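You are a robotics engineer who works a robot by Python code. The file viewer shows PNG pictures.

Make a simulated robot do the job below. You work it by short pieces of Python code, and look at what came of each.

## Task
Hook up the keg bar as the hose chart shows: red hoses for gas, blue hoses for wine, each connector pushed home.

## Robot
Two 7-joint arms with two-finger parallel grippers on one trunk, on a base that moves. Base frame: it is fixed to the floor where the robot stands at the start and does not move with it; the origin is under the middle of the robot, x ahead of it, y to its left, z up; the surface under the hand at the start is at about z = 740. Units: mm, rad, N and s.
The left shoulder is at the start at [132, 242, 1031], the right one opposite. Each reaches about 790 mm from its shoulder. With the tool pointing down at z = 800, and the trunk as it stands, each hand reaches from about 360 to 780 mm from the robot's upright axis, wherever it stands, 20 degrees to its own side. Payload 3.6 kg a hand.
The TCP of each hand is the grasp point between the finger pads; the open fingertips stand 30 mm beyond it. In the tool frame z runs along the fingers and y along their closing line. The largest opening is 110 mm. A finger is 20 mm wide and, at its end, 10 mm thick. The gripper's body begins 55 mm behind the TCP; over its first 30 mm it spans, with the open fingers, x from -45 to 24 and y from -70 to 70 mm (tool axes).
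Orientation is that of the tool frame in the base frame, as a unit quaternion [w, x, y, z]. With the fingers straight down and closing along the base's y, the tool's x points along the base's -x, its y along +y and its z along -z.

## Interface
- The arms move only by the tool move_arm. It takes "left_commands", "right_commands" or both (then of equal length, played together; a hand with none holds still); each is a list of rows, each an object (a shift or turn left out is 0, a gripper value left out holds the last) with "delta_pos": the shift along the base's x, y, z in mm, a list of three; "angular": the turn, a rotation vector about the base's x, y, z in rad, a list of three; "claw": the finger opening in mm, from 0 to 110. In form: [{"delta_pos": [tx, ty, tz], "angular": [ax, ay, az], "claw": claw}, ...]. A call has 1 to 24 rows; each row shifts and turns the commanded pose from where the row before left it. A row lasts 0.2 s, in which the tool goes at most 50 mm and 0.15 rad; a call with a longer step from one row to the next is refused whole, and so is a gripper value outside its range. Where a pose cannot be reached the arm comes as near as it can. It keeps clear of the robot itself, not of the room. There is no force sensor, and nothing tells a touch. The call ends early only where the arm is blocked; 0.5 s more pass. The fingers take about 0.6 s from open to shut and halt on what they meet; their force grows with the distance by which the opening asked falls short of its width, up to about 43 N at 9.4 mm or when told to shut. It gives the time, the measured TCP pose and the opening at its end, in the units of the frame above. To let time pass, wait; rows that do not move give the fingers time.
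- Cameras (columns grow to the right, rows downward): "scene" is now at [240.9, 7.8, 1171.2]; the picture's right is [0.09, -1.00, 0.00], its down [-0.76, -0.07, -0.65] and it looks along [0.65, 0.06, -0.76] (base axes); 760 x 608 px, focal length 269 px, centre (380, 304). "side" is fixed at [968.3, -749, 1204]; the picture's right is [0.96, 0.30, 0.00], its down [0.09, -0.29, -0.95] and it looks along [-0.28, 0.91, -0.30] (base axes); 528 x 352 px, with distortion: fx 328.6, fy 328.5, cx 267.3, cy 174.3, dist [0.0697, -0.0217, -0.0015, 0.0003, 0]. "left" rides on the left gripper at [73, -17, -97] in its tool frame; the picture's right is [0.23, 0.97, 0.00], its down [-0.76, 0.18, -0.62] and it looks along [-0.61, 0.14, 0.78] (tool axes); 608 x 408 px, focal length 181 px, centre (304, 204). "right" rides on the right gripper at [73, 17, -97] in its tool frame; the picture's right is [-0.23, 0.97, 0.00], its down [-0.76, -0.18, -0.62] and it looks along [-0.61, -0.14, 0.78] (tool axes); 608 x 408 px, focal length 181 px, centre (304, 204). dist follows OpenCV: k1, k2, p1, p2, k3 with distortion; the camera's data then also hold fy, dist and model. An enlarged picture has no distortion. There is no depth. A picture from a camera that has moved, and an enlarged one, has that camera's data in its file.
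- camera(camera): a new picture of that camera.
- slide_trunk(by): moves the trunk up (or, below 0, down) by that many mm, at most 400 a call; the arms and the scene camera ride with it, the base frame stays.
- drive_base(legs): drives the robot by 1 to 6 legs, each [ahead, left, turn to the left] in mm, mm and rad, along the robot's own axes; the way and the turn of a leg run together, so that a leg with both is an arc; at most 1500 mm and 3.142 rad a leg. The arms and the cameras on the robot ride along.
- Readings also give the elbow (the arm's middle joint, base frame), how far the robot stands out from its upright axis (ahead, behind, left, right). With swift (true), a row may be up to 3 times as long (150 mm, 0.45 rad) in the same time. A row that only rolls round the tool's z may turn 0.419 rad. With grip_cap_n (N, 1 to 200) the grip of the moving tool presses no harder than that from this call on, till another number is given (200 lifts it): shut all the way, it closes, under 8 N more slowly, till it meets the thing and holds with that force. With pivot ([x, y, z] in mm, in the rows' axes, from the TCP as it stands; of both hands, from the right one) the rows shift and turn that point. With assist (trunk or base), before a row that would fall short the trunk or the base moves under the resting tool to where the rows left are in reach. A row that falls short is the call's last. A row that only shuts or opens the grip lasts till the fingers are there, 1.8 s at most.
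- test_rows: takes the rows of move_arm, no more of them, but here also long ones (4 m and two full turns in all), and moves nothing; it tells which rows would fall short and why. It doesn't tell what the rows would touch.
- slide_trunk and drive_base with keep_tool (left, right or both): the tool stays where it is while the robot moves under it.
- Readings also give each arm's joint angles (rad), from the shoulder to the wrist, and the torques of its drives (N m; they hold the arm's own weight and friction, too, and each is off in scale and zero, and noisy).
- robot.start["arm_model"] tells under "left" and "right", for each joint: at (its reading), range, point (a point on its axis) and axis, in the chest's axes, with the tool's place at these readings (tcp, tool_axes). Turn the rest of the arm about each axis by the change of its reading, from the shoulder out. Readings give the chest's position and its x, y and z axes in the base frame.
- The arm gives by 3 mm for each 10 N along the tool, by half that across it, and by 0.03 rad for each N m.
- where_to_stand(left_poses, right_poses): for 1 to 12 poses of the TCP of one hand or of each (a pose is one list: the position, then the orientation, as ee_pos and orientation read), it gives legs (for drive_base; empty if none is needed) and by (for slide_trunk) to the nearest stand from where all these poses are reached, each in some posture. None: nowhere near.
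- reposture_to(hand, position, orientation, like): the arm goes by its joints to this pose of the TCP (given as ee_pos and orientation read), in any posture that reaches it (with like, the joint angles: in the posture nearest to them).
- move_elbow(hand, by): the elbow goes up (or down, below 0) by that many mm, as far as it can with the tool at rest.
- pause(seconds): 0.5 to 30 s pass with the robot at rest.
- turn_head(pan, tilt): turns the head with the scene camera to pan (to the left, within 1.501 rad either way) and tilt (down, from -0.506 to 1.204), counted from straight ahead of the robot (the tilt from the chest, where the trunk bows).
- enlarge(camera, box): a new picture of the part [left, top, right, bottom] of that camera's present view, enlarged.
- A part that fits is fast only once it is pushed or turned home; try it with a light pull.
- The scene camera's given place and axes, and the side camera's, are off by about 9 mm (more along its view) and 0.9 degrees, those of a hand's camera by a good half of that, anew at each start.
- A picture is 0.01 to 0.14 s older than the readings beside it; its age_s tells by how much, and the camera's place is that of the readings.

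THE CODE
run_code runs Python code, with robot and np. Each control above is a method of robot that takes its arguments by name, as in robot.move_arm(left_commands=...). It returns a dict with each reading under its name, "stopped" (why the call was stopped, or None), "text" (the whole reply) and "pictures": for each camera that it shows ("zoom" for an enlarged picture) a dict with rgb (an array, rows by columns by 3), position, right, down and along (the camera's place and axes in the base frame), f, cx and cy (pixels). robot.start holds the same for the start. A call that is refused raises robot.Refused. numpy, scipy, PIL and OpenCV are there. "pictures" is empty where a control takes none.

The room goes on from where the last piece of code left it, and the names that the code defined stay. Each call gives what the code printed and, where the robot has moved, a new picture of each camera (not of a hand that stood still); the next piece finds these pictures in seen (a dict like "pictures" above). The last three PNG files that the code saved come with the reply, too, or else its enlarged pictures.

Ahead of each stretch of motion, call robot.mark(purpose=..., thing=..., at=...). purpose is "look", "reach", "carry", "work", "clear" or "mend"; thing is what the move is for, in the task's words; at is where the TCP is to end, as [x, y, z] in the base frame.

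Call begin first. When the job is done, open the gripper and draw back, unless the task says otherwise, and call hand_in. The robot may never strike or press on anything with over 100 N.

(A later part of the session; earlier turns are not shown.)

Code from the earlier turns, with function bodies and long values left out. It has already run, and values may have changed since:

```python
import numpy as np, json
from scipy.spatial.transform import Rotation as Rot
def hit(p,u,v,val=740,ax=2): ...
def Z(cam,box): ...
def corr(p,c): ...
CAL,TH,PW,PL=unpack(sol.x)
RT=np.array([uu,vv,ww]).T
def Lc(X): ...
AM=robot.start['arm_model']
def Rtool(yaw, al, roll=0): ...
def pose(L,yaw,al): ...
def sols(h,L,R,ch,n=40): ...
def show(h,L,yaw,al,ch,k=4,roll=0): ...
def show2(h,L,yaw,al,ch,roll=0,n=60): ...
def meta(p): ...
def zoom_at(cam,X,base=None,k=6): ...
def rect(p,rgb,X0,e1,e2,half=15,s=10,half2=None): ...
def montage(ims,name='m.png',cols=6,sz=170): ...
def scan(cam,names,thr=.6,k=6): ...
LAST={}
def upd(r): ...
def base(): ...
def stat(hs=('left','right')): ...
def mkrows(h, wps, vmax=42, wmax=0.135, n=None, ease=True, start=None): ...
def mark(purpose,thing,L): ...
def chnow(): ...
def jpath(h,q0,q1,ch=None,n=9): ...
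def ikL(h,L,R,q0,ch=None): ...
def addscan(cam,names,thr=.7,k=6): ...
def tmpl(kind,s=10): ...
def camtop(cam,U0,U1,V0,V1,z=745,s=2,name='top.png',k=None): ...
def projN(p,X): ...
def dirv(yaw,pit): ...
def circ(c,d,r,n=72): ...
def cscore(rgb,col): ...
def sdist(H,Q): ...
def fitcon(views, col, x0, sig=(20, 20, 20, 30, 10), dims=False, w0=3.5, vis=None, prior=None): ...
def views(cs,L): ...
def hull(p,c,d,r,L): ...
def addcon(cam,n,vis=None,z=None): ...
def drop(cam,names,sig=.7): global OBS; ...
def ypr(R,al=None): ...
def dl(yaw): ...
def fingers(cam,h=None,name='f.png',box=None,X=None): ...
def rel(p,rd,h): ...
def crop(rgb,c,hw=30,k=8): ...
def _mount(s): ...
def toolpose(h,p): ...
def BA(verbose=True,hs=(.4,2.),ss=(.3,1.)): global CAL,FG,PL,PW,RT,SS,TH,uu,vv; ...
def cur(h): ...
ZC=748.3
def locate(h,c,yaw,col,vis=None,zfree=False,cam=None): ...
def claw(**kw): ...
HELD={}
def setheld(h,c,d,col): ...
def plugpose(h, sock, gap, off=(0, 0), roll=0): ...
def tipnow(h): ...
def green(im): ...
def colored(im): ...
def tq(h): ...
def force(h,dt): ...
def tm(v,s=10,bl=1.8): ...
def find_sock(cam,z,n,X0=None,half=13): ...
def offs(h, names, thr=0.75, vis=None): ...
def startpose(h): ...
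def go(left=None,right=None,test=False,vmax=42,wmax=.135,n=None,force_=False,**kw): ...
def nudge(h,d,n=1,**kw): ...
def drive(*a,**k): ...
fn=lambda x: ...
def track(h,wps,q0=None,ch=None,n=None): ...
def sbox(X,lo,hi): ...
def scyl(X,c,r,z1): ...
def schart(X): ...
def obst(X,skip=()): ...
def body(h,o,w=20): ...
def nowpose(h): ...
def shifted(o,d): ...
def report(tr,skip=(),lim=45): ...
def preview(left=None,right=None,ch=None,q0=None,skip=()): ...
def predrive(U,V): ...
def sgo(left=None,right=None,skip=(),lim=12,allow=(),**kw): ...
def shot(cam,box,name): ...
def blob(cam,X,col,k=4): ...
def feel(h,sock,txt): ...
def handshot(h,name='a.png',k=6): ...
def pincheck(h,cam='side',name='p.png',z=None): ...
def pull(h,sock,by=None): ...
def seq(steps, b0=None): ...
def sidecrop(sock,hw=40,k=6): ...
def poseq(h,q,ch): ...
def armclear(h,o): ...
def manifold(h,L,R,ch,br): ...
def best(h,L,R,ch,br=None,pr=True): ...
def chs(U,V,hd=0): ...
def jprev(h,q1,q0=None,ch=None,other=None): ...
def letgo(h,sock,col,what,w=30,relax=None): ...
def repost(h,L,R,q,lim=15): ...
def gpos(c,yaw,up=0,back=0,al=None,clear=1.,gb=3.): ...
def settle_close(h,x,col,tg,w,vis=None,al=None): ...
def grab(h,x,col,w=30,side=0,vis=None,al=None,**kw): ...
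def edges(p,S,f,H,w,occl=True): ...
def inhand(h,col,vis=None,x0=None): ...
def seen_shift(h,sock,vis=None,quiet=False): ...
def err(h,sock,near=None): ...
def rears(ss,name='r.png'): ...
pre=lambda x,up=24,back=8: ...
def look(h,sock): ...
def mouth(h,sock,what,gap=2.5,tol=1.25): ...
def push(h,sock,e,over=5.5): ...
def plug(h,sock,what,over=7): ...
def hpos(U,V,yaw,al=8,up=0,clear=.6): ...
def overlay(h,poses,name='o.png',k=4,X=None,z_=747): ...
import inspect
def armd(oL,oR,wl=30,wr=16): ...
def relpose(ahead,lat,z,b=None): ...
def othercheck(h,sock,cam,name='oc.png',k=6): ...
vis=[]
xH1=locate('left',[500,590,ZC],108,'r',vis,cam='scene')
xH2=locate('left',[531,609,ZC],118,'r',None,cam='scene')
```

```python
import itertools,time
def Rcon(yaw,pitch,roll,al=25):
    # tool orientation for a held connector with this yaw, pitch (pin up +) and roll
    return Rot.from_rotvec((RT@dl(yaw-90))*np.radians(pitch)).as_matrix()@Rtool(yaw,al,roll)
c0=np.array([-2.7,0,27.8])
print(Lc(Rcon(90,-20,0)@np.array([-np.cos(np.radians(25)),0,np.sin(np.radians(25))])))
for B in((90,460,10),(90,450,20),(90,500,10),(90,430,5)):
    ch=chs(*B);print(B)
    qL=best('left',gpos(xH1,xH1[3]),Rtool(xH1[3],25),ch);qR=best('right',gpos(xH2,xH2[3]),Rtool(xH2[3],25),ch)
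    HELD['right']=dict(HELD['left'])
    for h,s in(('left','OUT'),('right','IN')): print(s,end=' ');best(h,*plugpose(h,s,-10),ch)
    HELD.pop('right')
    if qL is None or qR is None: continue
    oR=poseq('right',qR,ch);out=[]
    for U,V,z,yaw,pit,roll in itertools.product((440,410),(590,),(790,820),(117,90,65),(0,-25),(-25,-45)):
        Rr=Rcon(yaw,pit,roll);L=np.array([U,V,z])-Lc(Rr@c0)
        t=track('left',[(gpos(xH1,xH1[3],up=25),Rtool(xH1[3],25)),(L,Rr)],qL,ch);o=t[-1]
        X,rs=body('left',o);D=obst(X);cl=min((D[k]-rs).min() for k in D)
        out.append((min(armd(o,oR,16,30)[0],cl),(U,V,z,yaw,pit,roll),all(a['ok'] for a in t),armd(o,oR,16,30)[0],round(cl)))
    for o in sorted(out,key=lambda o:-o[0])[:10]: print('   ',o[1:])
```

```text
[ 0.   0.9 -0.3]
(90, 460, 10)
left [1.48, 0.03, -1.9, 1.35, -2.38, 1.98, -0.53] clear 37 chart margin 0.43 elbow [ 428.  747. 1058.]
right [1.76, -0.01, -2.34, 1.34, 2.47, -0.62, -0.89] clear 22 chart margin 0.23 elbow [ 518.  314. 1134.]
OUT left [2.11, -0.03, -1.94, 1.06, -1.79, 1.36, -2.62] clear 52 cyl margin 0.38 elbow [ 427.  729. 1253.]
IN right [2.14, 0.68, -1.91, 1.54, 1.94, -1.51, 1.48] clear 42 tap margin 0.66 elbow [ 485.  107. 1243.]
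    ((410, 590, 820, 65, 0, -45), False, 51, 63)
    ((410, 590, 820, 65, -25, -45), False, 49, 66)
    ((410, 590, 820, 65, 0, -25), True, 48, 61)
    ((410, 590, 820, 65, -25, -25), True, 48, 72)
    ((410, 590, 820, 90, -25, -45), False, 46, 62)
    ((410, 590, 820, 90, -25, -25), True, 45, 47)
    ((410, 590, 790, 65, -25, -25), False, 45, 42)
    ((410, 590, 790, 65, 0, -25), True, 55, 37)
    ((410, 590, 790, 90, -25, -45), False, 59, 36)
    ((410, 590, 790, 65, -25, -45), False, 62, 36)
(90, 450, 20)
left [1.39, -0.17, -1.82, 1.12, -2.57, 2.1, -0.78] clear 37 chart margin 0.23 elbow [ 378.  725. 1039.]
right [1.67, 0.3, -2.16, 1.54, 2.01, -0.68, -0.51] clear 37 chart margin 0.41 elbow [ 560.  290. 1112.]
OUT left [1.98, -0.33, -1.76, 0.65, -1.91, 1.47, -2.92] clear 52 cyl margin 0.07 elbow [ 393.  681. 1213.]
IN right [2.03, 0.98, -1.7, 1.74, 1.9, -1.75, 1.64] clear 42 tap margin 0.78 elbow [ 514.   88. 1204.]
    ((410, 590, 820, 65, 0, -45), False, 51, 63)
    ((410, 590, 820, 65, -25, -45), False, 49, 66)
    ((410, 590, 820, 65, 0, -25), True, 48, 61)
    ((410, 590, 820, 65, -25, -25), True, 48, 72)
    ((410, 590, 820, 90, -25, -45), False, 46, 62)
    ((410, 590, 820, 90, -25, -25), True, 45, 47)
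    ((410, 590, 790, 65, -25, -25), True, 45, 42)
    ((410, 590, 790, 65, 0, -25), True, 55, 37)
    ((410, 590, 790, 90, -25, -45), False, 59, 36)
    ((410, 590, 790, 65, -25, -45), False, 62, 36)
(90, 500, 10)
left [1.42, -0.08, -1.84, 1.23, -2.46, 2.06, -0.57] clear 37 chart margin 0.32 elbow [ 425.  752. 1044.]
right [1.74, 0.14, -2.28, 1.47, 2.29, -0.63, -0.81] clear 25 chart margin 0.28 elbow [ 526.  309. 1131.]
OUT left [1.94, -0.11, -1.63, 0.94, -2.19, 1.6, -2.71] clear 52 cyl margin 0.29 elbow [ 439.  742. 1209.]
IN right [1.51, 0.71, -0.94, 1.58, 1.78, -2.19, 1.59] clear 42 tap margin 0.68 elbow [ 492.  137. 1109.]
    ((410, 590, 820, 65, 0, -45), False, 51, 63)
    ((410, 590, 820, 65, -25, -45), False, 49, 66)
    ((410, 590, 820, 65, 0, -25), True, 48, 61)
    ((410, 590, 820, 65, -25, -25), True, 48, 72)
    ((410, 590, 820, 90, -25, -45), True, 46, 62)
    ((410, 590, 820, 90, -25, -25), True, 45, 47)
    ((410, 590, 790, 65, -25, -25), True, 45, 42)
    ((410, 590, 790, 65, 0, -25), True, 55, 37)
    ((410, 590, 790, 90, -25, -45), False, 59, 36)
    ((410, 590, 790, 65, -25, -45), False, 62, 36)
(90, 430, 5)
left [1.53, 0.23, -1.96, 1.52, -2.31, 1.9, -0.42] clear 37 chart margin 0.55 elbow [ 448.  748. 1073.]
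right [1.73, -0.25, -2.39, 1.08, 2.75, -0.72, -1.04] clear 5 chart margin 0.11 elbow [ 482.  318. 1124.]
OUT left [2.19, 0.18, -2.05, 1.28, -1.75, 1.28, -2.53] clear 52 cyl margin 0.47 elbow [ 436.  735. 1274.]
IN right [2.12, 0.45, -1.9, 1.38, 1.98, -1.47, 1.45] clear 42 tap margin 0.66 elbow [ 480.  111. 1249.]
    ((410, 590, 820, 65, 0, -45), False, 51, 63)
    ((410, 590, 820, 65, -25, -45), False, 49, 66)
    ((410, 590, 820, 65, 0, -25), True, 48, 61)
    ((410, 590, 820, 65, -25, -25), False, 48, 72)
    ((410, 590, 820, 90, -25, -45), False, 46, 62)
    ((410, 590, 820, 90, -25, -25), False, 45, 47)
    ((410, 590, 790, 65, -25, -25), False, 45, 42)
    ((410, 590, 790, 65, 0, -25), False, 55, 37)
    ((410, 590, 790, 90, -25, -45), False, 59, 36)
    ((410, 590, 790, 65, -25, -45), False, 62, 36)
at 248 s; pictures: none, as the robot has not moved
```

```python
P,R=cur('left');L0=Lc(P);B3=(90,480,16);b=base()
HELD['right']=dict(HELD['left'])
LH1,RH1=pre(xH1);LH2,RH2=pre(xH2)
Rh=Rcon(70,-10,-25);Lh=np.array([415,590,800])-Lc(Rh@c0)
Lo,Ro=plugpose('left','OUT',14);Li,Ri=plugpose('right','IN',14)
HELD.pop('right')
retL=[(L0+[-22,0,48],None),([660,300,1160],Rtool(10,25)),(relpose(440,120,1150),Rtool(60,25))]
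retR=[(relpose(450,-170,1200),Rtool(45,25))]
seq([dict(left=retL,right=retR,skip=('A',)),('drive',)+B3,
 dict(left=[([495,640,1000],Rtool(100,25)),(LH1+[-5,15,70],RH1),(LH1,RH1)]),
 dict(left=[(gpos(xH1,xH1[3]),RH1)]),
 dict(left=[(LH1,RH1),(Lh,Rh)]),
 dict(right=[([590,560,1120],Rtool(90,25)),([580,610,960],Rtool(110,25)),(LH2+[15,5,60],RH2),(LH2,RH2)]),
 dict(right=[(gpos(xH2,xH2[3]),RH2)]),
 dict(left=[([420,640,900],Rtool(60,25,-10)),([500,680,1050],Rtool(30,25)),([640,620,1130],Rtool(0,25))],right=[([560,610,900],Rtool(110,25)),([600,540,1080],Rtool(60,25)),([660,420,1150],Rtool(0,25))]),
 dict(left=[(Lo+[-15,10,15],Ro),(Lo,Ro)],right=[([690,345,1110],Ri)],skip=('OUT',)),
 dict(left=[(Lo+[24,0,0],Ro)],skip=('OUT',)),
 dict(right=[(Li,Ri),(Li+[24,0,0],Ri)],skip=('IN',)),
 ])
```

```text
0 left ok [2.62, 0.29, -2.03, 1.84, -1.73, 1.93, -1.44] elbow [ 393.  589. 1383.] margin 0.34 j 2 |q6| 1.46
0 right ok [2.21, 0.89, -1.41, 1.96, 2.49, -1.84, 0.95] elbow [ 371. -183. 1259.] margin 0.37 j 5 |q6| 1.84
  clearance {('left', 'man'): (15, 'finger', 0), ('left', 'tap'): (18, 'body', 0)} of 20
1 drive clearance {} of 20
2 left ok [1.69, -0.31, -2.22, 1.11, -1.83, 1.71, -0.53] elbow [ 408.  702. 1122.] margin 0.09 j 2 |q6| 1.71
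  clearance {'arms': (54, 10), ('left', 'chart'): (24, 'body', 19), ('left', 'table'): (27, 'finger', 19)} of 20
3 left ok [1.63, -0.3, -2.25, 1.09, -1.85, 1.67, -0.51] elbow [ 406.  705. 1106.] margin 0.09 j 2 |q6| 1.67
  clearance {('left', 'chart'): (28, 'body', 0), ('left', 'table'): (3, 'finger', 1)} of 2
4 left ok [1.95, -0.2, -2.34, 2.2, -2.67, 1.44, 0.16] elbow [ 409.  739. 1199.] margin 0.09 j 2 |q6| 1.41
  clearance {('left', 'chart'): (-26, 'cam', 6), ('left', 'table'): (21, 'finger', 0)} of 15
5 right ok [1.18, 0.43, -1.39, 1.57, 1.75, -1.38, -0.36] elbow [ 503.  241. 1003.] margin 0.4 j 5 |q6| 1.38
  clearance {('right', 'chart'): (-36, 'upper', 24), 'arms': (44, 24), ('right', 'table'): (27, 'finger', 24)} of 25
6 right ok [1.14, 0.39, -1.4, 1.51, 1.7, -1.35, -0.4] elbow [496. 251. 990.] margin 0.79 j 2 |q6| 1.35
  clearance {('right', 'chart'): (-39, 'upper', 1), ('right', 'table'): (3, 'finger', 1), 'arms': (45, 0)} of 2
7 left ok [2.43, 0.08, -2.08, 1.39, -1.48, 1.24, -2.59] elbow [ 340.  803. 1344.] margin 0.22 j 2 |q6| 1.17
7 right ok [2.25, 0.75, -1.69, 1.82, 2.2, -1.95, 1.96] elbow [ 494.  148. 1274.] margin 0.59 j 4 |q6| 1.37
  clearance {('right', 'chart'): (-36, 'upper', 0), ('right', 'table'): (22, 'finger', 0), 'arms': (27, 5)} of 34
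8 left ok [2.18, -0.26, -2.11, 0.93, -1.49, 1.24, -2.65] elbow [ 390.  710. 1268.] margin 0.14 j 2 |q6| 1.22
8 right ok [2.13, 0.96, -1.66, 1.86, 2.05, -1.89, 1.76] elbow [ 478.   93. 1230.] margin 0.65 j 4 |q6| 1.89
  clearance {'arms': (52, 4), ('left', 'cyl'): (31, 'finger', 6)} of 7
9 left ok [2.11, -0.35, -2.12, 0.68, -1.47, 1.3, -2.82] elbow [ 395.  686. 1243.] margin 0.05 j 2 |q6| 1.27
  clearance {('left', 'cyl'): (7, 'finger', 1), 'arms': (57, 0)} of 2
10 right ok [1.97, 0.93, -1.64, 1.66, 1.87, -1.72, 1.54] elbow [ 492.  103. 1201.] margin 0.67 j 4 |q6| 1.72
  clearance {('left', 'cyl'): (7, 'finger', 4), 'arms': (59, 0), ('right', 'man'): (7, 'finger', 4), ('right', 'keg'): (36, 'finger', 4), ('right', 'tap'): (12, 'body', 4), ('right', 'panel'): (41, 'finger', 4)} of 5
at 248 s; pictures: none, as the robot has not moved
```

```python
def pathcl(h,t,w=16):
    m=(999,None)
    for o in t:
        X,rs=body(h,o,w);D=obst(X)
        for k in D:
            v=(D[k]-rs)[:103].min() if k=='table' else (D[k]-rs).min()
            if v<m[0]: m=(round(v),k)
    return m
def marg(h,t):
    rg=np.array(AM[h]['range']);Q=np.array([o['q'] for o in t]);m=np.minimum(Q-rg[:,0],rg[:,1]-Q).min(0);return round(m.min(),2),int(m.argmin()+1)
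for B in((90,470,16),(95,450,20)):
    ch=chs(*B);print(B)
    qL=best('left',gpos(xH1,xH1[3]),Rtool(xH1[3],25),ch);qR=best('right',gpos(xH2,xH2[3]),Rtool(xH2[3],25),ch)
    oR=poseq('right',qR,ch);out=[]
    for U,V,z,yaw,pit,roll in itertools.product((435,415),(580,595),(795,),(117,100,85),(-25,-40),(-15,-30)):
        Rr=Rcon(yaw,pit,roll);L=np.array([U,V,z])-Lc(Rr@c0);R1=Rcon(117,pit*.8,0)
        t=track('left',[(np.array([497,593,780])-Lc(R1@c0),R1),(L,Rr)],qL,ch);o=t[-1];cl=pathcl('left',t);a=armd(o,oR,16,30)[0]
        out.append((min(a,cl[0])-100*(not all(a['ok'] for a in t)),(U,V,z,yaw,pit,roll),a,cl,marg('left',t)))
    for o in sorted(out,key=lambda o:-o[0])[:10]: print('   ',o)
```

```text
(90, 470, 16)
left [1.39, -0.13, -1.8, 1.17, -2.56, 2.11, -0.71] clear 37 chart margin 0.27 elbow [ 396.  738. 1037.]
right [1.71, 0.23, -2.23, 1.51, 2.13, -0.64, -0.64] clear 32 chart margin 0.34 elbow [ 547.  299. 1123.]
    (38, (415, 580, 795, 117, -40, -15), 44, (38, 'chart'), (np.float64(0.0), 5))
    (38, (415, 580, 795, 117, -40, -30), 48, (38, 'chart'), (np.float64(0.0), 5))
    (38, (415, 580, 795, 100, -40, -15), 39, (38, 'chart'), (np.float64(0.0), 5))
    (38, (415, 595, 795, 117, -40, -15), 49, (38, 'chart'), (np.float64(0.0), 5))
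    (38, (415, 595, 795, 117, -40, -30), 53, (38, 'chart'), (np.float64(0.0), 5))
    (38, (415, 595, 795, 100, -40, -15), 46, (38, 'chart'), (np.float64(0.0), 5))
    (38, (415, 595, 795, 85, -40, -15), 40, (38, 'chart'), (np.float64(0.08), 5))
    (37, (435, 595, 795, 117, -40, -30), 37, (38, 'chart'), (np.float64(0.0), 5))
    (35, (435, 595, 795, 117, -40, -15), 35, (38, 'chart'), (np.float64(0.0), 5))
    (31, (435, 595, 795, 100, -40, -15), 31, (38, 'chart'), (np.float64(0.0), 5))
(95, 450, 20)
left [1.39, -0.16, -1.82, 1.15, -2.57, 2.1, -0.76] clear 37 chart margin 0.24 elbow [ 383.  729. 1039.]
right [1.67, 0.3, -2.16, 1.55, 1.99, -0.67, -0.48] clear 39 chart margin 0.40 elbow [ 565.  290. 1113.]
    (38, (415, 580, 795, 117, -40, -15), 44, (38, 'chart'), (np.float64(0.0), 5))
    (38, (415, 580, 795, 117, -40, -30), 48, (38, 'chart'), (np.float64(0.0), 5))
    (38, (415, 580, 795, 100, -40, -15), 39, (38, 'chart'), (np.float64(0.0), 5))
    (38, (415, 595, 795, 117, -40, -15), 49, (38, 'chart'), (np.float64(0.0), 5))
    (38, (415, 595, 795, 117, -40, -30), 53, (38, 'chart'), (np.float64(0.0), 5))
    (38, (415, 595, 795, 100, -40, -15), 46, (38, 'chart'), (np.float64(0.0), 5))
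    (38, (415, 595, 795, 85, -40, -15), 40, (38, 'chart'), (np.float64(0.13), 5))
    (37, (435, 595, 795, 117, -40, -30), 37, (38, 'chart'), (np.float64(0.0), 5))
    (35, (435, 595, 795, 117, -40, -15), 35, (38, 'chart'), (np.float64(0.0), 5))
    (31, (435, 595, 795, 100, -40, -15), 31, (38, 'chart'), (np.float64(0.01), 5))
at 248 s; pictures: none, as the robot has not moved
```

```python
B3=(92,465,17)
R1=Rcon(114,-28,0);L1=np.array([495,594,782])-Lc(R1@c0)
Rh=Rcon(88,-36,-15);Lh=np.array([418,596,795])-Lc(Rh@c0)
retL=[(L0+[-22,0,48],None),([660,300,1160],Rtool(10,25)),(relpose(430,150,1130),Rtool(60,25))]
retR=[(relpose(470,-150,1200),Rtool(50,25))]
qR=best('right',gpos(xH2,xH2[3]),Rtool(xH2[3],25),chs(*B3))
t=track('right',[(LH2,RH2),(LH2+[15,5,60],RH2),([580,615,980],Rtool(112,25)),([590,560,1120],Rtool(90,25)),(relpose(470,-150,1200,B3),Rtool(67,25))],qR,chs(*B3))
for o in t[::3]+t[-1:]: print(o['P'].round(),o['q'].round(2).tolist(),o['el'].round(),o['ok'],armclear('right',o))
seq([dict(left=retL,right=retR,skip=('A',)),('drive',)+B3,
 dict(left=[([490,645,1000],Rtool(100,25)),(LH1+[-5,18,70],RH1),(LH1,RH1)]),
 dict(left=[(gpos(xH1,xH1[3]),RH1)]),
 dict(left=[(L1,R1),(Lh,Rh)]),
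 dict(right=[([590,560,1120],Rtool(90,25)),([580,615,1000],Rtool(112,25))]),dict(elbow=('right',110)),dict(right=[(LH2+[15,5,60],RH2),(LH2,RH2)]),
 dict(right=[(gpos(xH2,xH2[3]),RH2)])])
```

```text
right [1.67, 0.27, -2.16, 1.52, 2.04, -0.7, -0.55] clear 34 chart margin 0.41 elbow [ 552.  289. 1111.]
[541. 591. 791.] [1.71, 0.3, -2.15, 1.57, 2.06, -0.72, -0.54] [ 554.  281. 1125.] True (38.686925451137014, 'chart')
[555. 593. 849.] [1.82, 0.34, -2.1, 1.61, 2.17, -0.83, -0.53] [ 556.  271. 1159.] True (62.636827135832135, 'chart')
[566. 603. 906.] [1.93, 0.34, -2.06, 1.62, 2.28, -0.91, -0.46] [ 553.  269. 1194.] True (92.34661760410943, 'chart')
[577. 612. 964.] [2.04, 0.34, -2.02, 1.6, 2.4, -1.01, -0.4] [ 547.  270. 1226.] True (94.39462601458452, 'chart')
[ 583.  600. 1019.] [2.18, 0.39, -2.02, 1.65, 2.46, -1.04, -0.26] [ 536.  250. 1264.] True (104.19713586320475, 'chart')
[ 587.  578. 1075.] [2.33, 0.45, -2.04, 1.71, 2.53, -1.08, -0.1] [ 517.  225. 1301.] True (130.8417848620887, 'cyl')
[ 590.  552. 1126.] [2.48, 0.51, -2.07, 1.75, 2.6, -1.14, 0.05] [ 493.  200. 1332.] True (162.2724794633828, 'cyl')
[ 587.  505. 1163.] [2.65, 0.61, -2.14, 1.84, 2.63, -1.19, 0.22] [ 462.  159. 1353.] True (191.9684165191629, 'tap')
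[ 585.  459. 1200.] [2.82, 0.7, -2.21, 1.88, 2.68, -1.28, 0.38] [ 428.  124. 1366.] True (220.80757248575804, 'tap')
[ 585.  459. 1200.] [2.82, 0.7, -2.21, 1.88, 2.68, -1.28, 0.38] [ 428.  124. 1366.] True (220.80757248575804, 'tap')
0 left ok [2.61, 0.39, -2.06, 1.97, -1.76, 1.89, -1.38] elbow [ 390.  619. 1375.] margin 0.34 j 2 |q6| 1.46
0 right ok [2.16, 0.81, -1.38, 1.87, 2.48, -1.84, 0.85] elbow [ 392. -165. 1257.] margin 0.39 j 5 |q6| 1.84
  clearance {('left', 'man'): (15, 'finger', 0), ('left', 'tap'): (18, 'body', 0), 'arms': (78, 3)} of 20
1 drive clearance {} of 20
2 left ok [1.69, -0.28, -2.21, 1.14, -1.86, 1.7, -0.53] elbow [ 407.  701. 1123.] margin 0.12 j 2 |q6| 1.7
  clearance {'arms': (53, 9), ('left', 'chart'): (24, 'body', 18), ('left', 'table'): (27, 'finger', 18)} of 19
3 left ok [1.64, -0.28, -2.24, 1.12, -1.88, 1.67, -0.52] elbow [ 405.  703. 1107.] margin 0.12 j 2 |q6| 1.67
  clearance {('left', 'chart'): (28, 'body', 0), ('left', 'table'): (3, 'finger', 1)} of 2
4 left ok [1.75, 0.34, -2.15, 2.2, -2.54, 1.13, 0.02] elbow [ 361.  887. 1141.] margin 0.19 j 2 |q6| 1.13
  clearance {('left', 'chart'): (39, 'body', 0), ('left', 'table'): (8, 'finger', 0)} of 13
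5 right ok [1.6, 0.37, -1.32, 1.56, 2.14, -1.66, -0.0] elbow [ 548.  263. 1119.] margin 0.42 j 5 |q6| 1.66
  clearance {} of 14
6 elbow [ 541.7  264.7 1228.3] [2.02, 0.36, -1.9, 1.56, 2.41, -1.15, -0.32]
7 right ok [1.64, 0.35, -2.04, 1.55, 2.01, -0.82, -0.51] elbow [ 547.  268. 1111.] margin 0.49 j 5 |q6| 0.82
  clearance {'arms': (27, 9), ('right', 'chart'): (36, 'fore', 10), ('right', 'table'): (27, 'finger', 10)} of 11
8 right ok [1.58, 0.31, -2.04, 1.49, 1.98, -0.8, -0.53] elbow [ 543.  279. 1094.] margin 0.52 j 3 |q6| 0.8
  clearance {('right', 'chart'): (28, 'fore', 1), ('right', 'table'): (3, 'finger', 1), 'arms': (35, 0)} of 2
at 248 s; pictures: none, as the robot has not moved
```

```python
L0=letgo('left','A','r','red hose in outlet A',w=32)
retL=[(L0+[-22,0,48],None),([660,300,1160],Rtool(10,25),26),(relpose(430,150,1130),Rtool(60,25),26)]
sgo(left=retL,right=[(retR[0][0],retR[0][1],26)],skip=('A',))
mark('reach','red hose for cylinder OUT',gpos(xH1,xH1[3]))
drive(*B3);stat()
rears(['RieG','A'])
camtop('scene',380,760,330,720,z=748,s=2,name='top.png');
```

```text
clearance {('left', 'man'): (14, 'finger', 0), ('left', 'tap'): (18, 'body', 0), 'arms': (77, 2)} of 20
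left tcp [ 461.8  729.  1129.6] yaw/pitch/roll [77.6 -0.1 -0.2] w 25.9 elbow [ 264.8  865.8 1374.6] q [2.62, 0.39, -2.06, 1.97, -1.76, 1.88, -1.38]
right tcp [ 587.   454.2 1199.7] yaw/pitch/roll [67.8  0.   0.1] w 26.4 elbow [ 503.8  122.3 1254.6] q [2.17, 0.81, -1.38, 1.87, 2.48, -1.84, 0.85]
base [ 89.7 460.9  16.9] chest [ 150.4  480.3 1158.8] t 254.4 stopped None
at 254 s; pictures: scene, right, left, side, r.png, top.png
```

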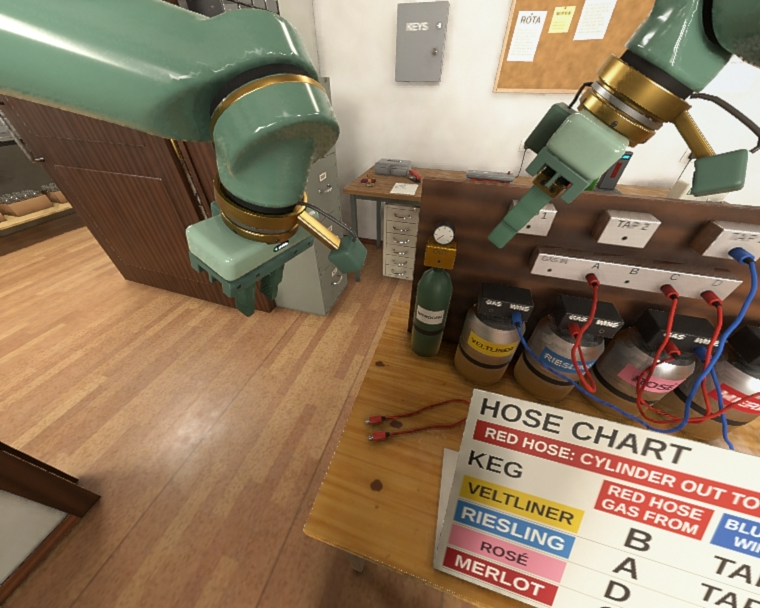

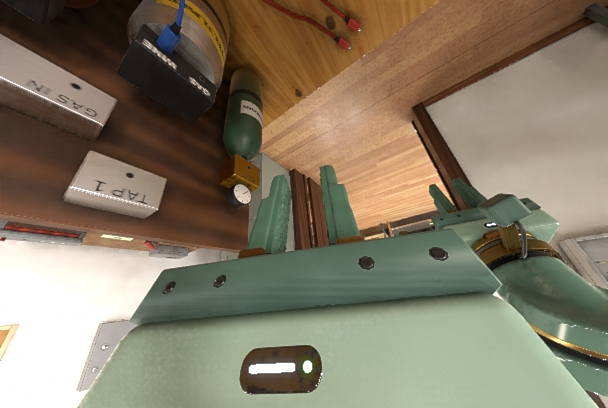

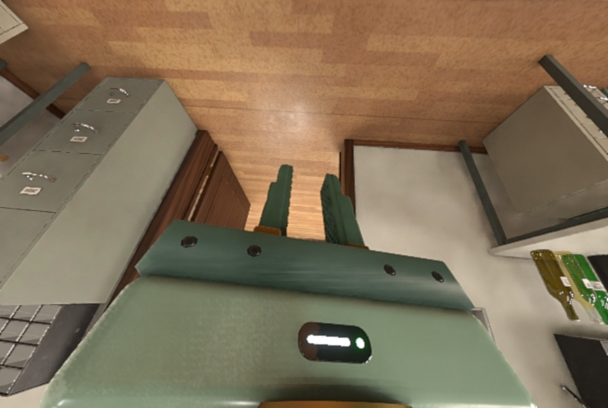

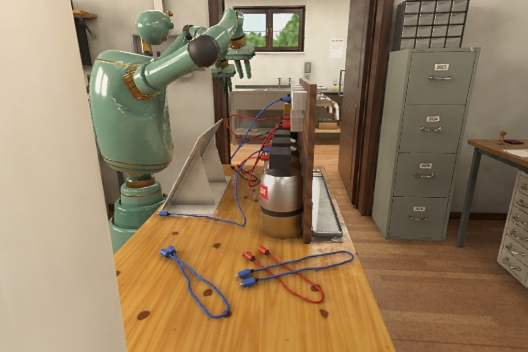

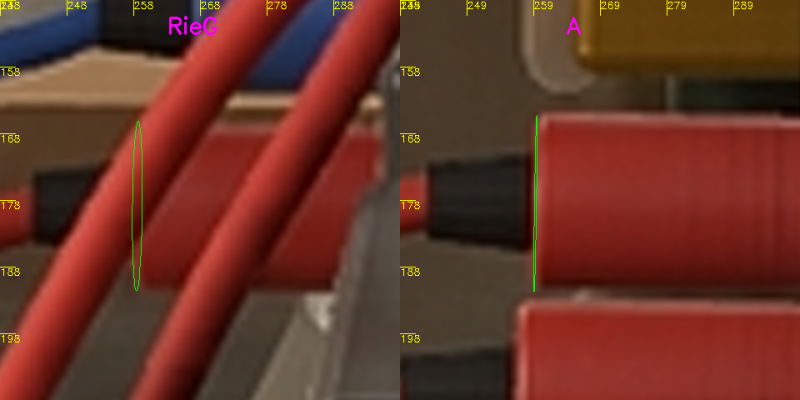

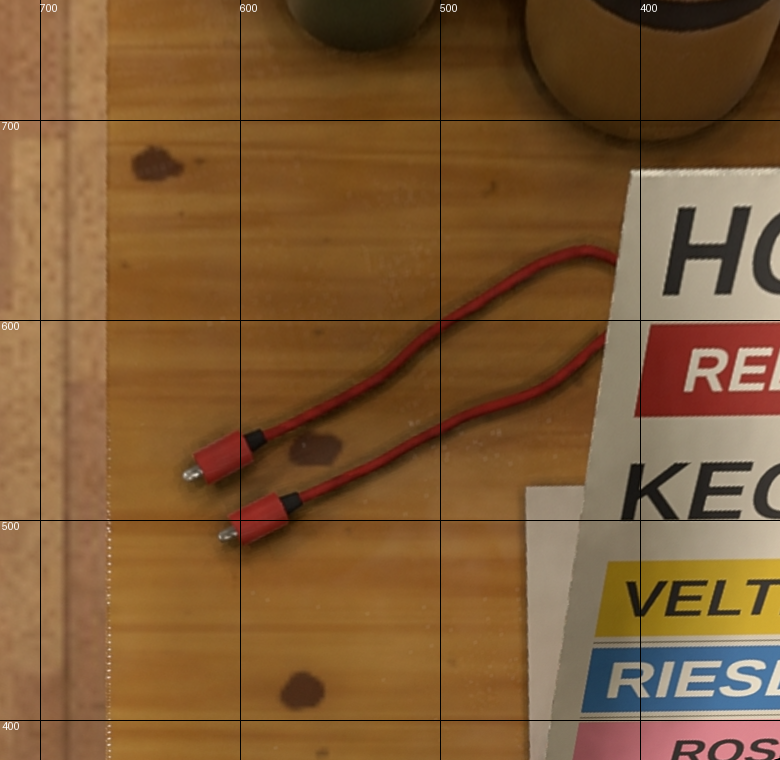

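```python
xH1=locate('left',xH1[:3],xH1[3],'r',None,cam='scene');xH2=locate('left',xH2[:3],xH2[3],'r',None,cam='scene');print(xH1,xH2)
LH1,RH1=pre(xH1)
sgo(left=[([485,660,1000],Rtool(100,25)),(LH1+[-5,22,70],RH1),(LH1+[0,3,0],RH1)])
vis=[];x=locate('left',xH1[:3],xH1[3],'r',vis);print(x);stat(['left'])
overlay('left',[(gpos(x,x[3]),Rtool(x[3],25),26)])
```

```text
[500.5 590.5 748.3 117.   -0. ] [531.3 608.2 748.3 118.3  -0. ]
clearance {'arms': (69, 9), ('left', 'chart'): (27, 'body', 18), ('left', 'table'): (27, 'finger', 18)} of 19
[498.9 590.5 748.3 117.2  -0. ]
left tcp [508.3 574.8 797.2] yaw/pitch/roll [117.   -0.4   0.2] w 25.9 elbow [ 409.   711.5 1120.9] q [1.68, -0.23, -2.17, 1.2, -1.93, 1.72, -0.52]
base [ 89.7 460.6  16.9] chest [ 150.2  480.  1158.6] t 257.4 stopped None
at 257 s; pictures: scene, left, side, o.png
```

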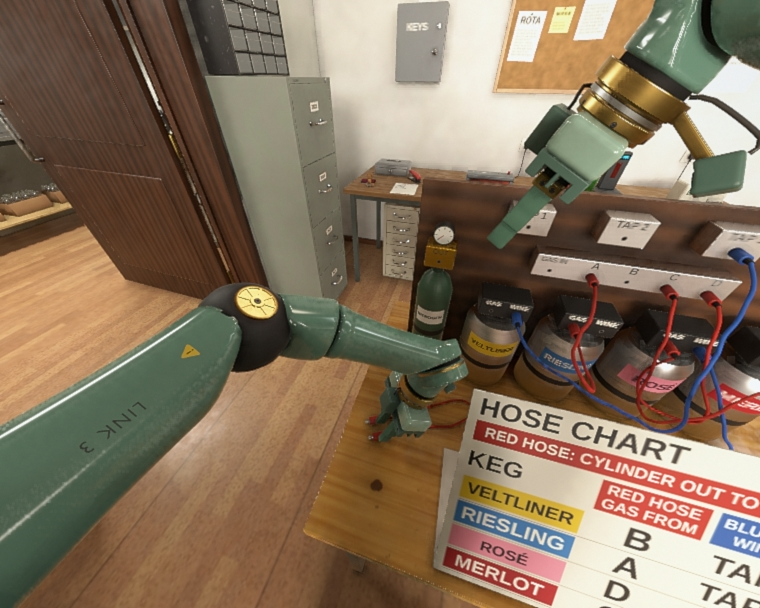

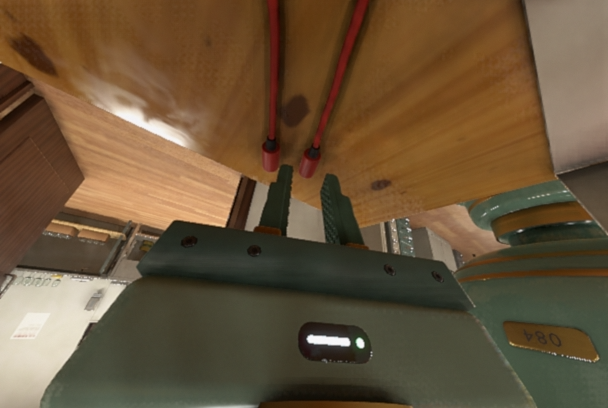

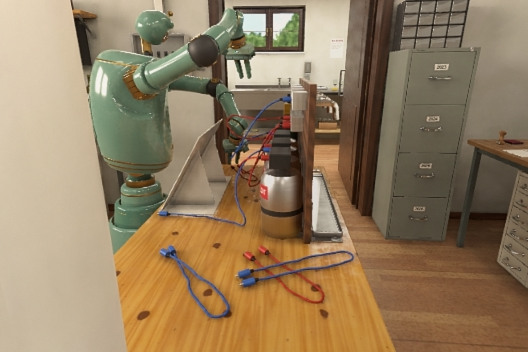

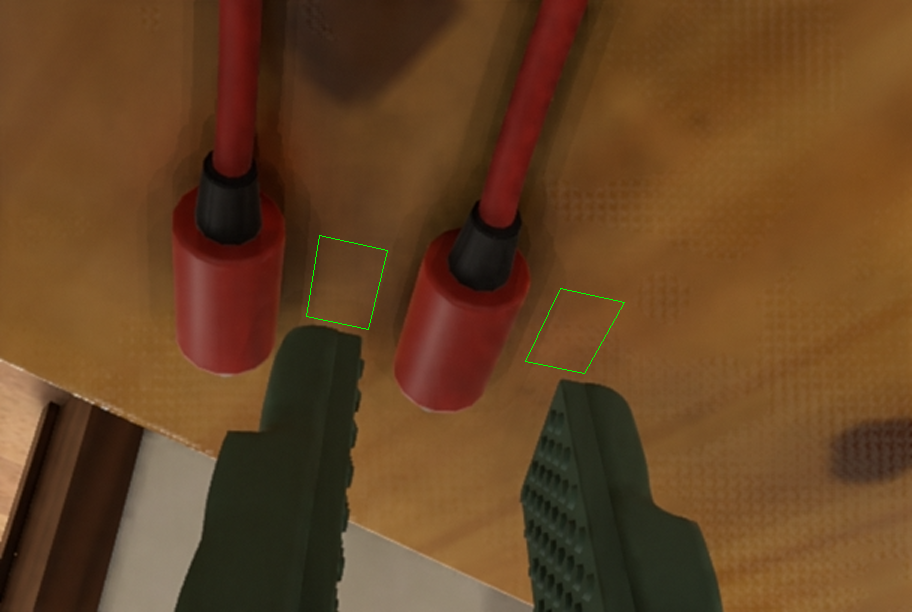

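```python
vis=[];x=grab('left',x,'r',w=26,vis=vis);montage(vis,cols=4,sz=250)
c0=HELD['left']['c']
R1=Rcon(114,-28,0);L1=np.array([490,592,784])-Lc(R1@c0)
Rh=Rcon(90,-36,-15);Lh=np.array([420,594,792])-Lc(Rh@c0)
mark('reach','red hose for cylinder OUT',gpos(xH2,xH2[3]))
sgo(left=[(L1,R1),(Lh,Rh)],right=[([590,545,1130],Rtool(90,25))],vmax=30)
stat();camtop('scene',380,760,330,720,z=748,s=2,name='top.png');
```

```text
seen [498.9 590.5 748.3 117.   -0. ]
clearance {('left', 'chart'): (30, 'body', 0), ('left', 'table'): (3, 'finger', 1)} of 2
landed off: along 0.6 right -0.4 up 0.6
left in hand [-2.97, -0.02, 30.34] tilt 25.0 skew -0.0
width 14.4 expected [-2.1  0.  28.4] front clearance 6.8 axis z 746.9
clearance {('left', 'chart'): (36, 'fore', 0), ('left', 'table'): (9, 'finger', 0)} of 13
left tcp [413.6 597.9 821.6] yaw/pitch/roll [ 89.8 -36.3 -12.2] w 14.4 elbow [ 352.5  899.8 1110.9] q [1.65, 0.41, -2.05, 2.22, -2.6, 1.26, -0.07]
right tcp [ 590.8  545.6 1130. ] yaw/pitch/roll [90.1  0.1  0.1] w 26.4 elbow [ 541.9  193.  1208.1] q [1.92, 0.57, -1.32, 1.73, 2.34, -1.74, 0.47]
base [ 89.7 460.6  16.9] chest [ 151.6  480.6 1157. ] t 261.0 stopped None
at 261 s; pictures: scene, right, left, side, m.png, top.png
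```

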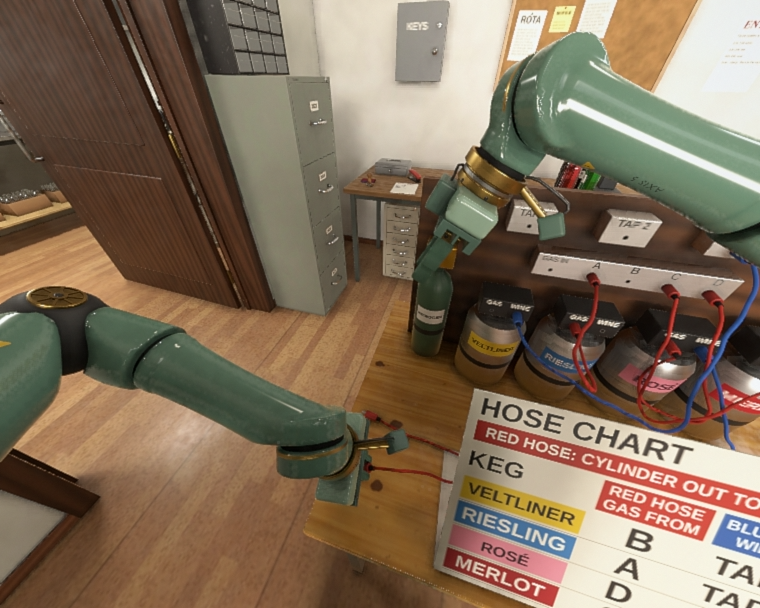

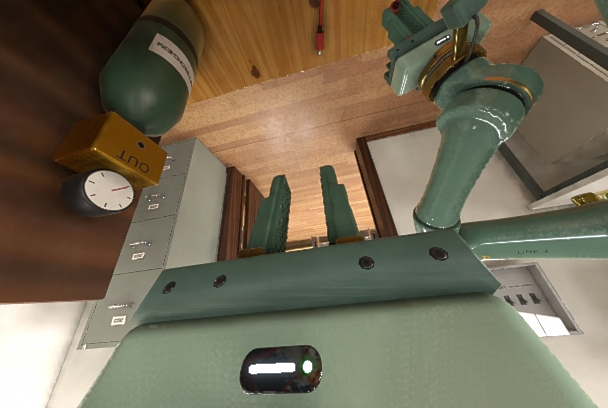

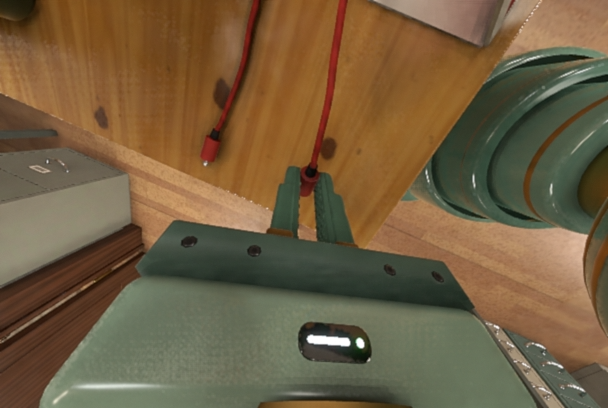

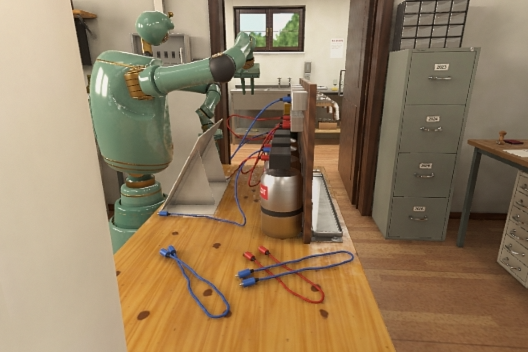

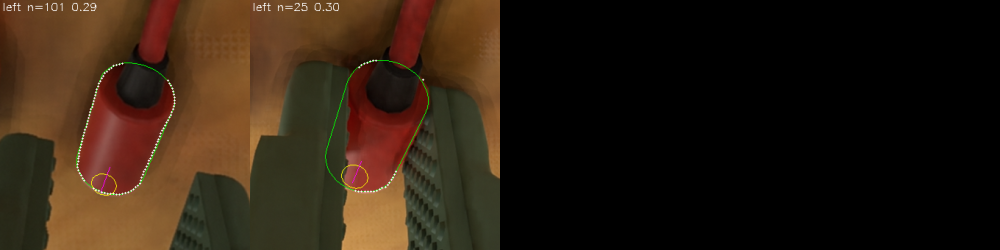

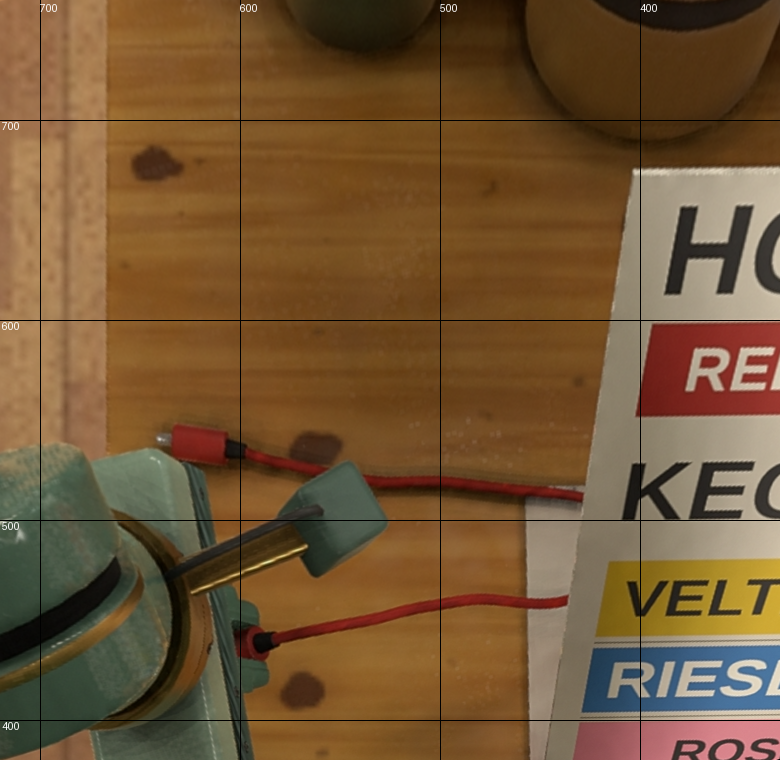

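```python
vis=[];xH2=fitcon(views(['scene','right','left'],[537,620,ZC]),'r',[537,620,ZC,82,0],vis=vis,w0=5);print(xH2);montage(vis,cols=4,sz=250);xH2[2]=ZC
LH2,RH2=pre(xH2,back=4)
best('right',gpos(xH2,xH2[3]),RH2,chnow())
seq([dict(right=[([565,615,1000],Rtool(88,25))]),dict(elbow=('right',90)),dict(right=[(LH2+[12,10,60],RH2),(LH2,RH2)]),dict(right=[(gpos(xH2,xH2[3]),RH2)])])
shot('left',[150,0,608,230],'l.png');shot('side',[150,100,260,240],'s.png');
```

```text
[537.9 621.3 743.8  81.4  -0.2]
right [1.44, 0.35, -1.87, 1.68, 1.29, -0.93, 0.65] clear -2 chart margin 0.69 elbow [ 538.  260. 1055.]
0 right ok [1.67, 0.41, -1.42, 1.76, 1.92, -1.51, 0.55] elbow [ 553.  248. 1136.] margin 0.57 j 5 |q6| 1.51
  clearance {} of 8
1 elbow [ 545.8  250.1 1223.3] [2.01, 0.39, -1.83, 1.76, 2.04, -1.1, 0.39]
2 right ok [1.64, 0.33, -2.05, 1.74, 1.33, -0.81, 0.73] elbow [ 550.  271. 1107.] margin 0.52 j 3 |q6| 0.81
  clearance {('right', 'chart'): (-6, 'cam', 10), 'arms': (1, 9), ('right', 'table'): (27, 'finger', 10)} of 11
3 right ok [1.58, 0.3, -2.06, 1.68, 1.29, -0.78, 0.71] elbow [ 546.  278. 1090.] margin 0.51 j 3 |q6| 0.78
  clearance {('right', 'chart'): (-4, 'cam', 0), ('right', 'table'): (3, 'finger', 1), 'arms': (8, 0)} of 2
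at 261 s; pictures: m.png, l.png, s.png
```

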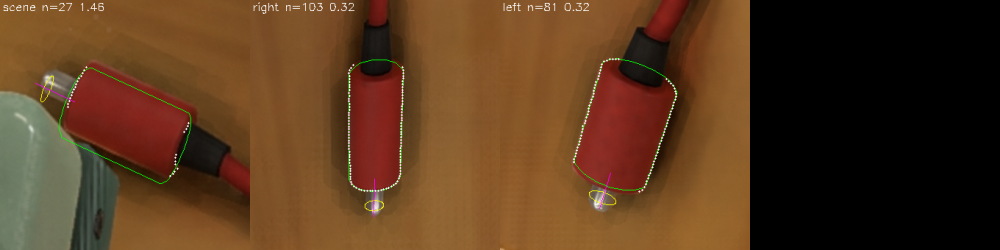

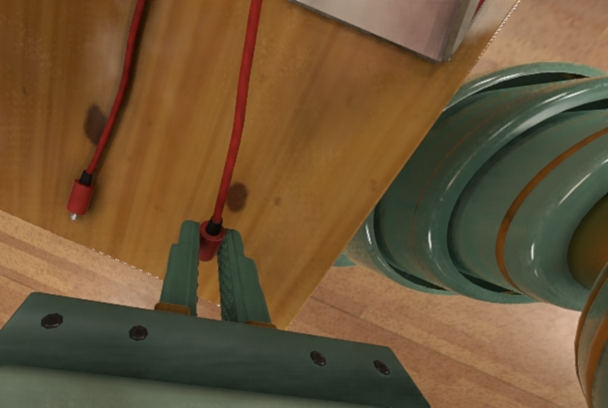

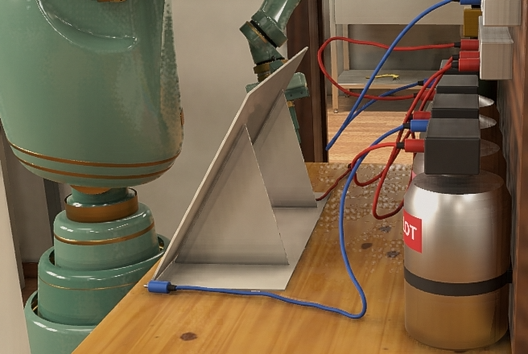

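```python
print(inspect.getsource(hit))
z=Z('side',[150,100,260,240]);p=corr(z,CAL['side'])
for uv in((287,262),(316,205),(287,290),(323,201)): print(uv,Lc(hit(p,uv,742)))
vis=[];xH2=locate('right',xH2[:3],xH2[3],'r',vis);print(xH2,locate('left',xH2[:3],xH2[3],'r',vis),locate('left',xH2[:3],xH2[3],'r',vis,cam='scene'))
LH2,RH2=pre(xH2,back=4)
ch=chnow();qR=best('right',gpos(xH2,xH2[3]),RH2,ch);trR=track('right',[(LH2,RH2),(LH2+[12,15,60],RH2),([565,640,1000],Rtool(88,25))],qR,ch)
for U,V,z_,yaw,pit,roll in((405,594,792,90,-36,-25),(410,594,792,90,-30,-35),(400,594,792,80,-25,-30),(405,594,795,90,-25,-30),(400,594,795,75,-20,-25)):
    Rr=Rcon(yaw,pit,roll);L=np.array([U,V,z_])-Lc(Rr@c0);t=track('left',[(L,Rr)])
    print((U,V,z_,yaw,pit,roll),all(a['ok'] for a in t),min(armd(t[-1],o,16,30) for o in trR),pathcl('left',t),marg('left',t))
```

```text
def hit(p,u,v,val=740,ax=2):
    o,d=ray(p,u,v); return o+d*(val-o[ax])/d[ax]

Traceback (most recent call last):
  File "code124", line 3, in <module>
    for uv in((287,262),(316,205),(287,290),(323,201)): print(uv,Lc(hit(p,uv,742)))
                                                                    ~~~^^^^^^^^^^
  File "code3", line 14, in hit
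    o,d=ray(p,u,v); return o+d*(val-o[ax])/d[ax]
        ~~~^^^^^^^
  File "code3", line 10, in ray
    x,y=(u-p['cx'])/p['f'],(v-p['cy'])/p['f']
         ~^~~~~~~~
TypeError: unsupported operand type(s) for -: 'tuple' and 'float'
at 261 s; pictures: 1297_zoom.png
```

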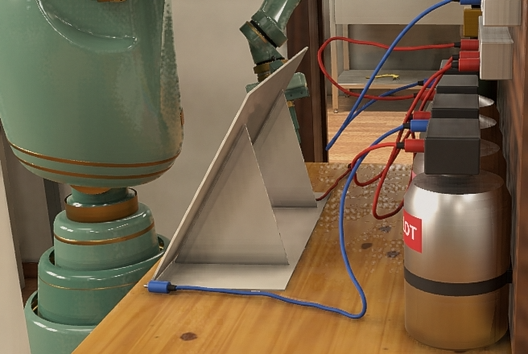

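```python
for uv in((287,262),(316,205),(287,290),(323,201)): print(uv,Lc(hit(p,*uv,742)))
vis=[];xH2=locate('right',xH2[:3],xH2[3],'r',vis);print(xH2,locate('left',xH2[:3],xH2[3],'r',vis),locate('left',xH2[:3],xH2[3],'r',vis,cam='scene'))
LH2,RH2=pre(xH2,back=4)
ch=chnow();qR=best('right',gpos(xH2,xH2[3]),RH2,ch);trR=track('right',[(LH2,RH2),(LH2+[12,15,60],RH2),([565,640,1000],Rtool(88,25))],qR,ch)
for U,V,z_,yaw,pit,roll in((405,594,792,90,-36,-25),(410,594,792,90,-30,-35),(400,594,792,80,-25,-30),(405,594,795,90,-25,-30),(400,594,795,75,-20,-25)):
    Rr=Rcon(yaw,pit,roll);L=np.array([U,V,z_])-Lc(Rr@c0);t=track('left',[(L,Rr)])
    print((U,V,z_,yaw,pit,roll),all(a['ok'] for a in t),min(armd(t[-1],o,16,30) for o in trR),pathcl('left',t),marg('left',t))
montage(vis,cols=4,sz=250)
```

```text
(287, 262) [508.  132.5 742. ]
(316, 205) [503.9 388.4 742. ]
(287, 290) [528.4  37.3 742. ]
(323, 201) [512.2 410.8 742. ]
[538.3 619.  748.3  82.1  -0. ] [535.3 620.1 748.3  81.4  -0. ] [537.3 619.8 748.3  82.3   0. ]
right [1.37, 0.38, -1.78, 1.68, 1.3, -1.01, 0.6] clear -5 chart margin 0.78 elbow [ 532.  251. 1038.]
(405, 594, 792, 90, -36, -25) False (28, np.int64(76), np.int64(48)) (59, 'chart') (np.float64(0.0), 5)
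(410, 594, 792, 90, -30, -35) False (39, np.int64(76), np.int64(75)) (55, 'chart') (np.float64(0.0), 2)
(400, 594, 792, 80, -25, -30) False (42, np.int64(76), np.int64(75)) (55, 'chart') (np.float64(0.0), 3)
(405, 594, 795, 90, -25, -30) True (34, np.int64(76), np.int64(75)) (48, 'chart') (np.float64(0.0), 5)
(400, 594, 795, 75, -20, -25) True (37, np.int64(76), np.int64(102)) (53, 'chart') (np.float64(0.0), 5)
at 261 s; pictures: m.png
```

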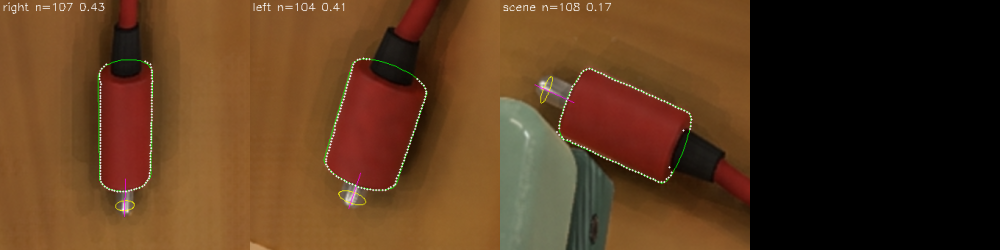

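```python
def _prism(X,poly,v0,v1):
    poly=np.array(poly,float);Q=X[:,[0,2]];ds=[];ins=np.zeros(len(X),bool)
    for a,b in zip(poly,np.roll(poly,-1,0)):
        t=np.clip((Q-a)@(b-a)/((b-a)@(b-a)),0,1);ds.append(np.linalg.norm(Q-a-t[:,None]*(b-a),axis=1))
        ins^=((a[1]>Q[:,1])!=(b[1]>Q[:,1]))&(Q[:,0]<a[0]+(Q[:,1]-a[1])*(b[0]-a[0])/(b[1]-a[1]+1e-9))
    d=np.min(ds,0)*np.where(ins,-1,1);q=np.c_[d,np.maximum(v0-X[:,1],X[:,1]-v1)];return np.linalg.norm(np.maximum(q,0),axis=1)+np.minimum(q.max(1),0)
def schart(X):
    return np.min([_prism(X,[[337,738],[348,738],[495,1003],[490,1008]],36,460),_prism(X,[[339,738],[514,738],[463,945],[455,945]],125,396),sbox(X,[339,36,735],[528,460,744])],0)
out=[]
for U,z_,yaw,pit,roll in itertools.product((410,395),(795,815),(90,75),(-25,-12),(-15,-25)):
    Rr=Rcon(yaw,pit,roll);L=np.array([U,596,z_])-Lc(Rr@c0);t=track('left',[(L,Rr)])
    out.append(((U,z_,yaw,pit,roll),all(a['ok'] for a in t),min(armd(t[-1],o,16,30) for o in trR)[0],pathcl('left',t),marg('left',t)))
for o in sorted(out,key=lambda o:-min(o[2],o[3][0],o[4][0]*300+10))[:14]: print(o)
print(pathcl('right',trR,30),AM['left']['range'])
```

```text
((395, 815, 90, -12, -25), True, 37, (36, 'chart'), (np.float64(0.13), 5))
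((410, 815, 75, -12, -25), True, 33, (47, 'chart'), (np.float64(0.07), 5))
((395, 815, 75, -12, -15), True, 28, (45, 'chart'), (np.float64(0.26), 5))
((395, 795, 90, -12, -25), True, 33, (27, 'chart'), (np.float64(0.09), 5))
((395, 815, 75, -25, -15), True, 27, (55, 'chart'), (np.float64(0.21), 4))
((410, 815, 90, -25, -25), True, 25, (49, 'chart'), (np.float64(0.05), 5))
((395, 795, 75, -12, -15), True, 25, (40, 'chart'), (np.float64(0.24), 5))
((395, 795, 75, -25, -15), True, 24, (53, 'chart'), (np.float64(0.24), 4))
((395, 815, 90, -25, -15), True, 24, (49, 'chart'), (np.float64(0.23), 4))
((410, 815, 90, -12, -25), True, 22, (24, 'chart'), (np.float64(0.15), 5))
((410, 815, 75, -25, -25), True, 28, (55, 'chart'), (np.float64(0.04), 5))
((395, 815, 75, -12, -25), True, 48, (51, 'chart'), (np.float64(0.04), 5))
((395, 795, 90, -25, -15), True, 21, (42, 'chart'), (np.float64(0.23), 5))
((395, 815, 90, -12, -15), True, 21, (25, 'chart'), (np.float64(0.26), 5))
(-7, 'chart') [[-1.15192, 2.96706], [-0.40143, 2.56563], [-2.56563, 2.56563], [0.03491, 2.51327], [-2.86234, 2.86234], [-2.86234, 2.86234], [-3.00197, 3.00197]]
at 261 s; pictures: none, as the robot has not moved
```

```python
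Rh=Rcon(82,-14,-22);Lh=np.array([398,596,810])-Lc(Rh@c0)
best('right',gpos(xH2,xH2[3]),RH2,chnow())
for e in(60,90):
  seq([dict(left=[(Lh,Rh)],right=[([568,625,1000],Rtool(88,25))]),dict(elbow=('right',e)),dict(right=[(LH2+[12,14,60],RH2),(LH2,RH2)]),dict(right=[(gpos(xH2,xH2[3]),RH2)])])
```

```text
right [1.52, 0.34, -1.97, 1.68, 1.3, -0.85, 0.66] clear -4 chart margin 0.60 elbow [ 543.  267. 1074.]
0 left ok [1.8, 0.03, -2.17, 2.28, -2.72, 1.69, 0.01] elbow [ 403.  795. 1155.] margin 0.14 j 5 |q6| 1.32
0 right ok [1.67, 0.38, -1.42, 1.72, 1.92, -1.51, 0.54] elbow [ 553.  258. 1136.] margin 0.57 j 5 |q6| 1.51
  clearance {('left', 'chart'): (43, 'cam', 4)} of 8
1 elbow [ 551.1  256.2 1193.8] [1.89, 0.38, -1.69, 1.72, 1.99, -1.23, 0.44]
2 right ok [1.52, 0.38, -1.89, 1.74, 1.34, -0.94, 0.66] elbow [ 544.  253. 1076.] margin 0.67 j 3 |q6| 0.94
  clearance {('right', 'chart'): (-7, 'fore', 10), 'arms': (34, 8), ('right', 'table'): (27, 'finger', 10)} of 11
3 right ok [1.47, 0.35, -1.9, 1.68, 1.3, -0.91, 0.64] elbow [ 540.  260. 1061.] margin 0.66 j 3 |q6| 0.91
  clearance {('right', 'chart'): (-5, 'fore', 0), ('right', 'table'): (3, 'finger', 1), 'arms': (47, 0)} of 2
0 left ok [1.8, 0.03, -2.17, 2.28, -2.72, 1.69, 0.01] elbow [ 403.  795. 1155.] margin 0.14 j 5 |q6| 1.32
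0 right ok [1.67, 0.38, -1.42, 1.72, 1.92, -1.51, 0.54] elbow [ 553.  258. 1136.] margin 0.57 j 5 |q6| 1.51
  clearance {('left', 'chart'): (43, 'cam', 4)} of 8
1 elbow [ 545.3  260.7 1225.5] [2.01, 0.36, -1.84, 1.72, 2.05, -1.09, 0.37]
2 right ok [1.66, 0.32, -2.07, 1.74, 1.34, -0.78, 0.71] elbow [ 550.  271. 1112.] margin 0.5 j 3 |q6| 0.78
  clearance {('right', 'chart'): (-6, 'fore', 10), 'arms': (34, 8), ('right', 'table'): (27, 'finger', 10)} of 11
3 right ok [1.6, 0.3, -2.08, 1.68, 1.3, -0.75, 0.7] elbow [ 547.  278. 1095.] margin 0.49 j 3 |q6| 0.75
  clearance {('right', 'chart'): (-5, 'fore', 0), ('right', 'table'): (3, 'finger', 1), 'arms': (47, 0)} of 2
at 261 s; pictures: none, as the robot has not moved
```

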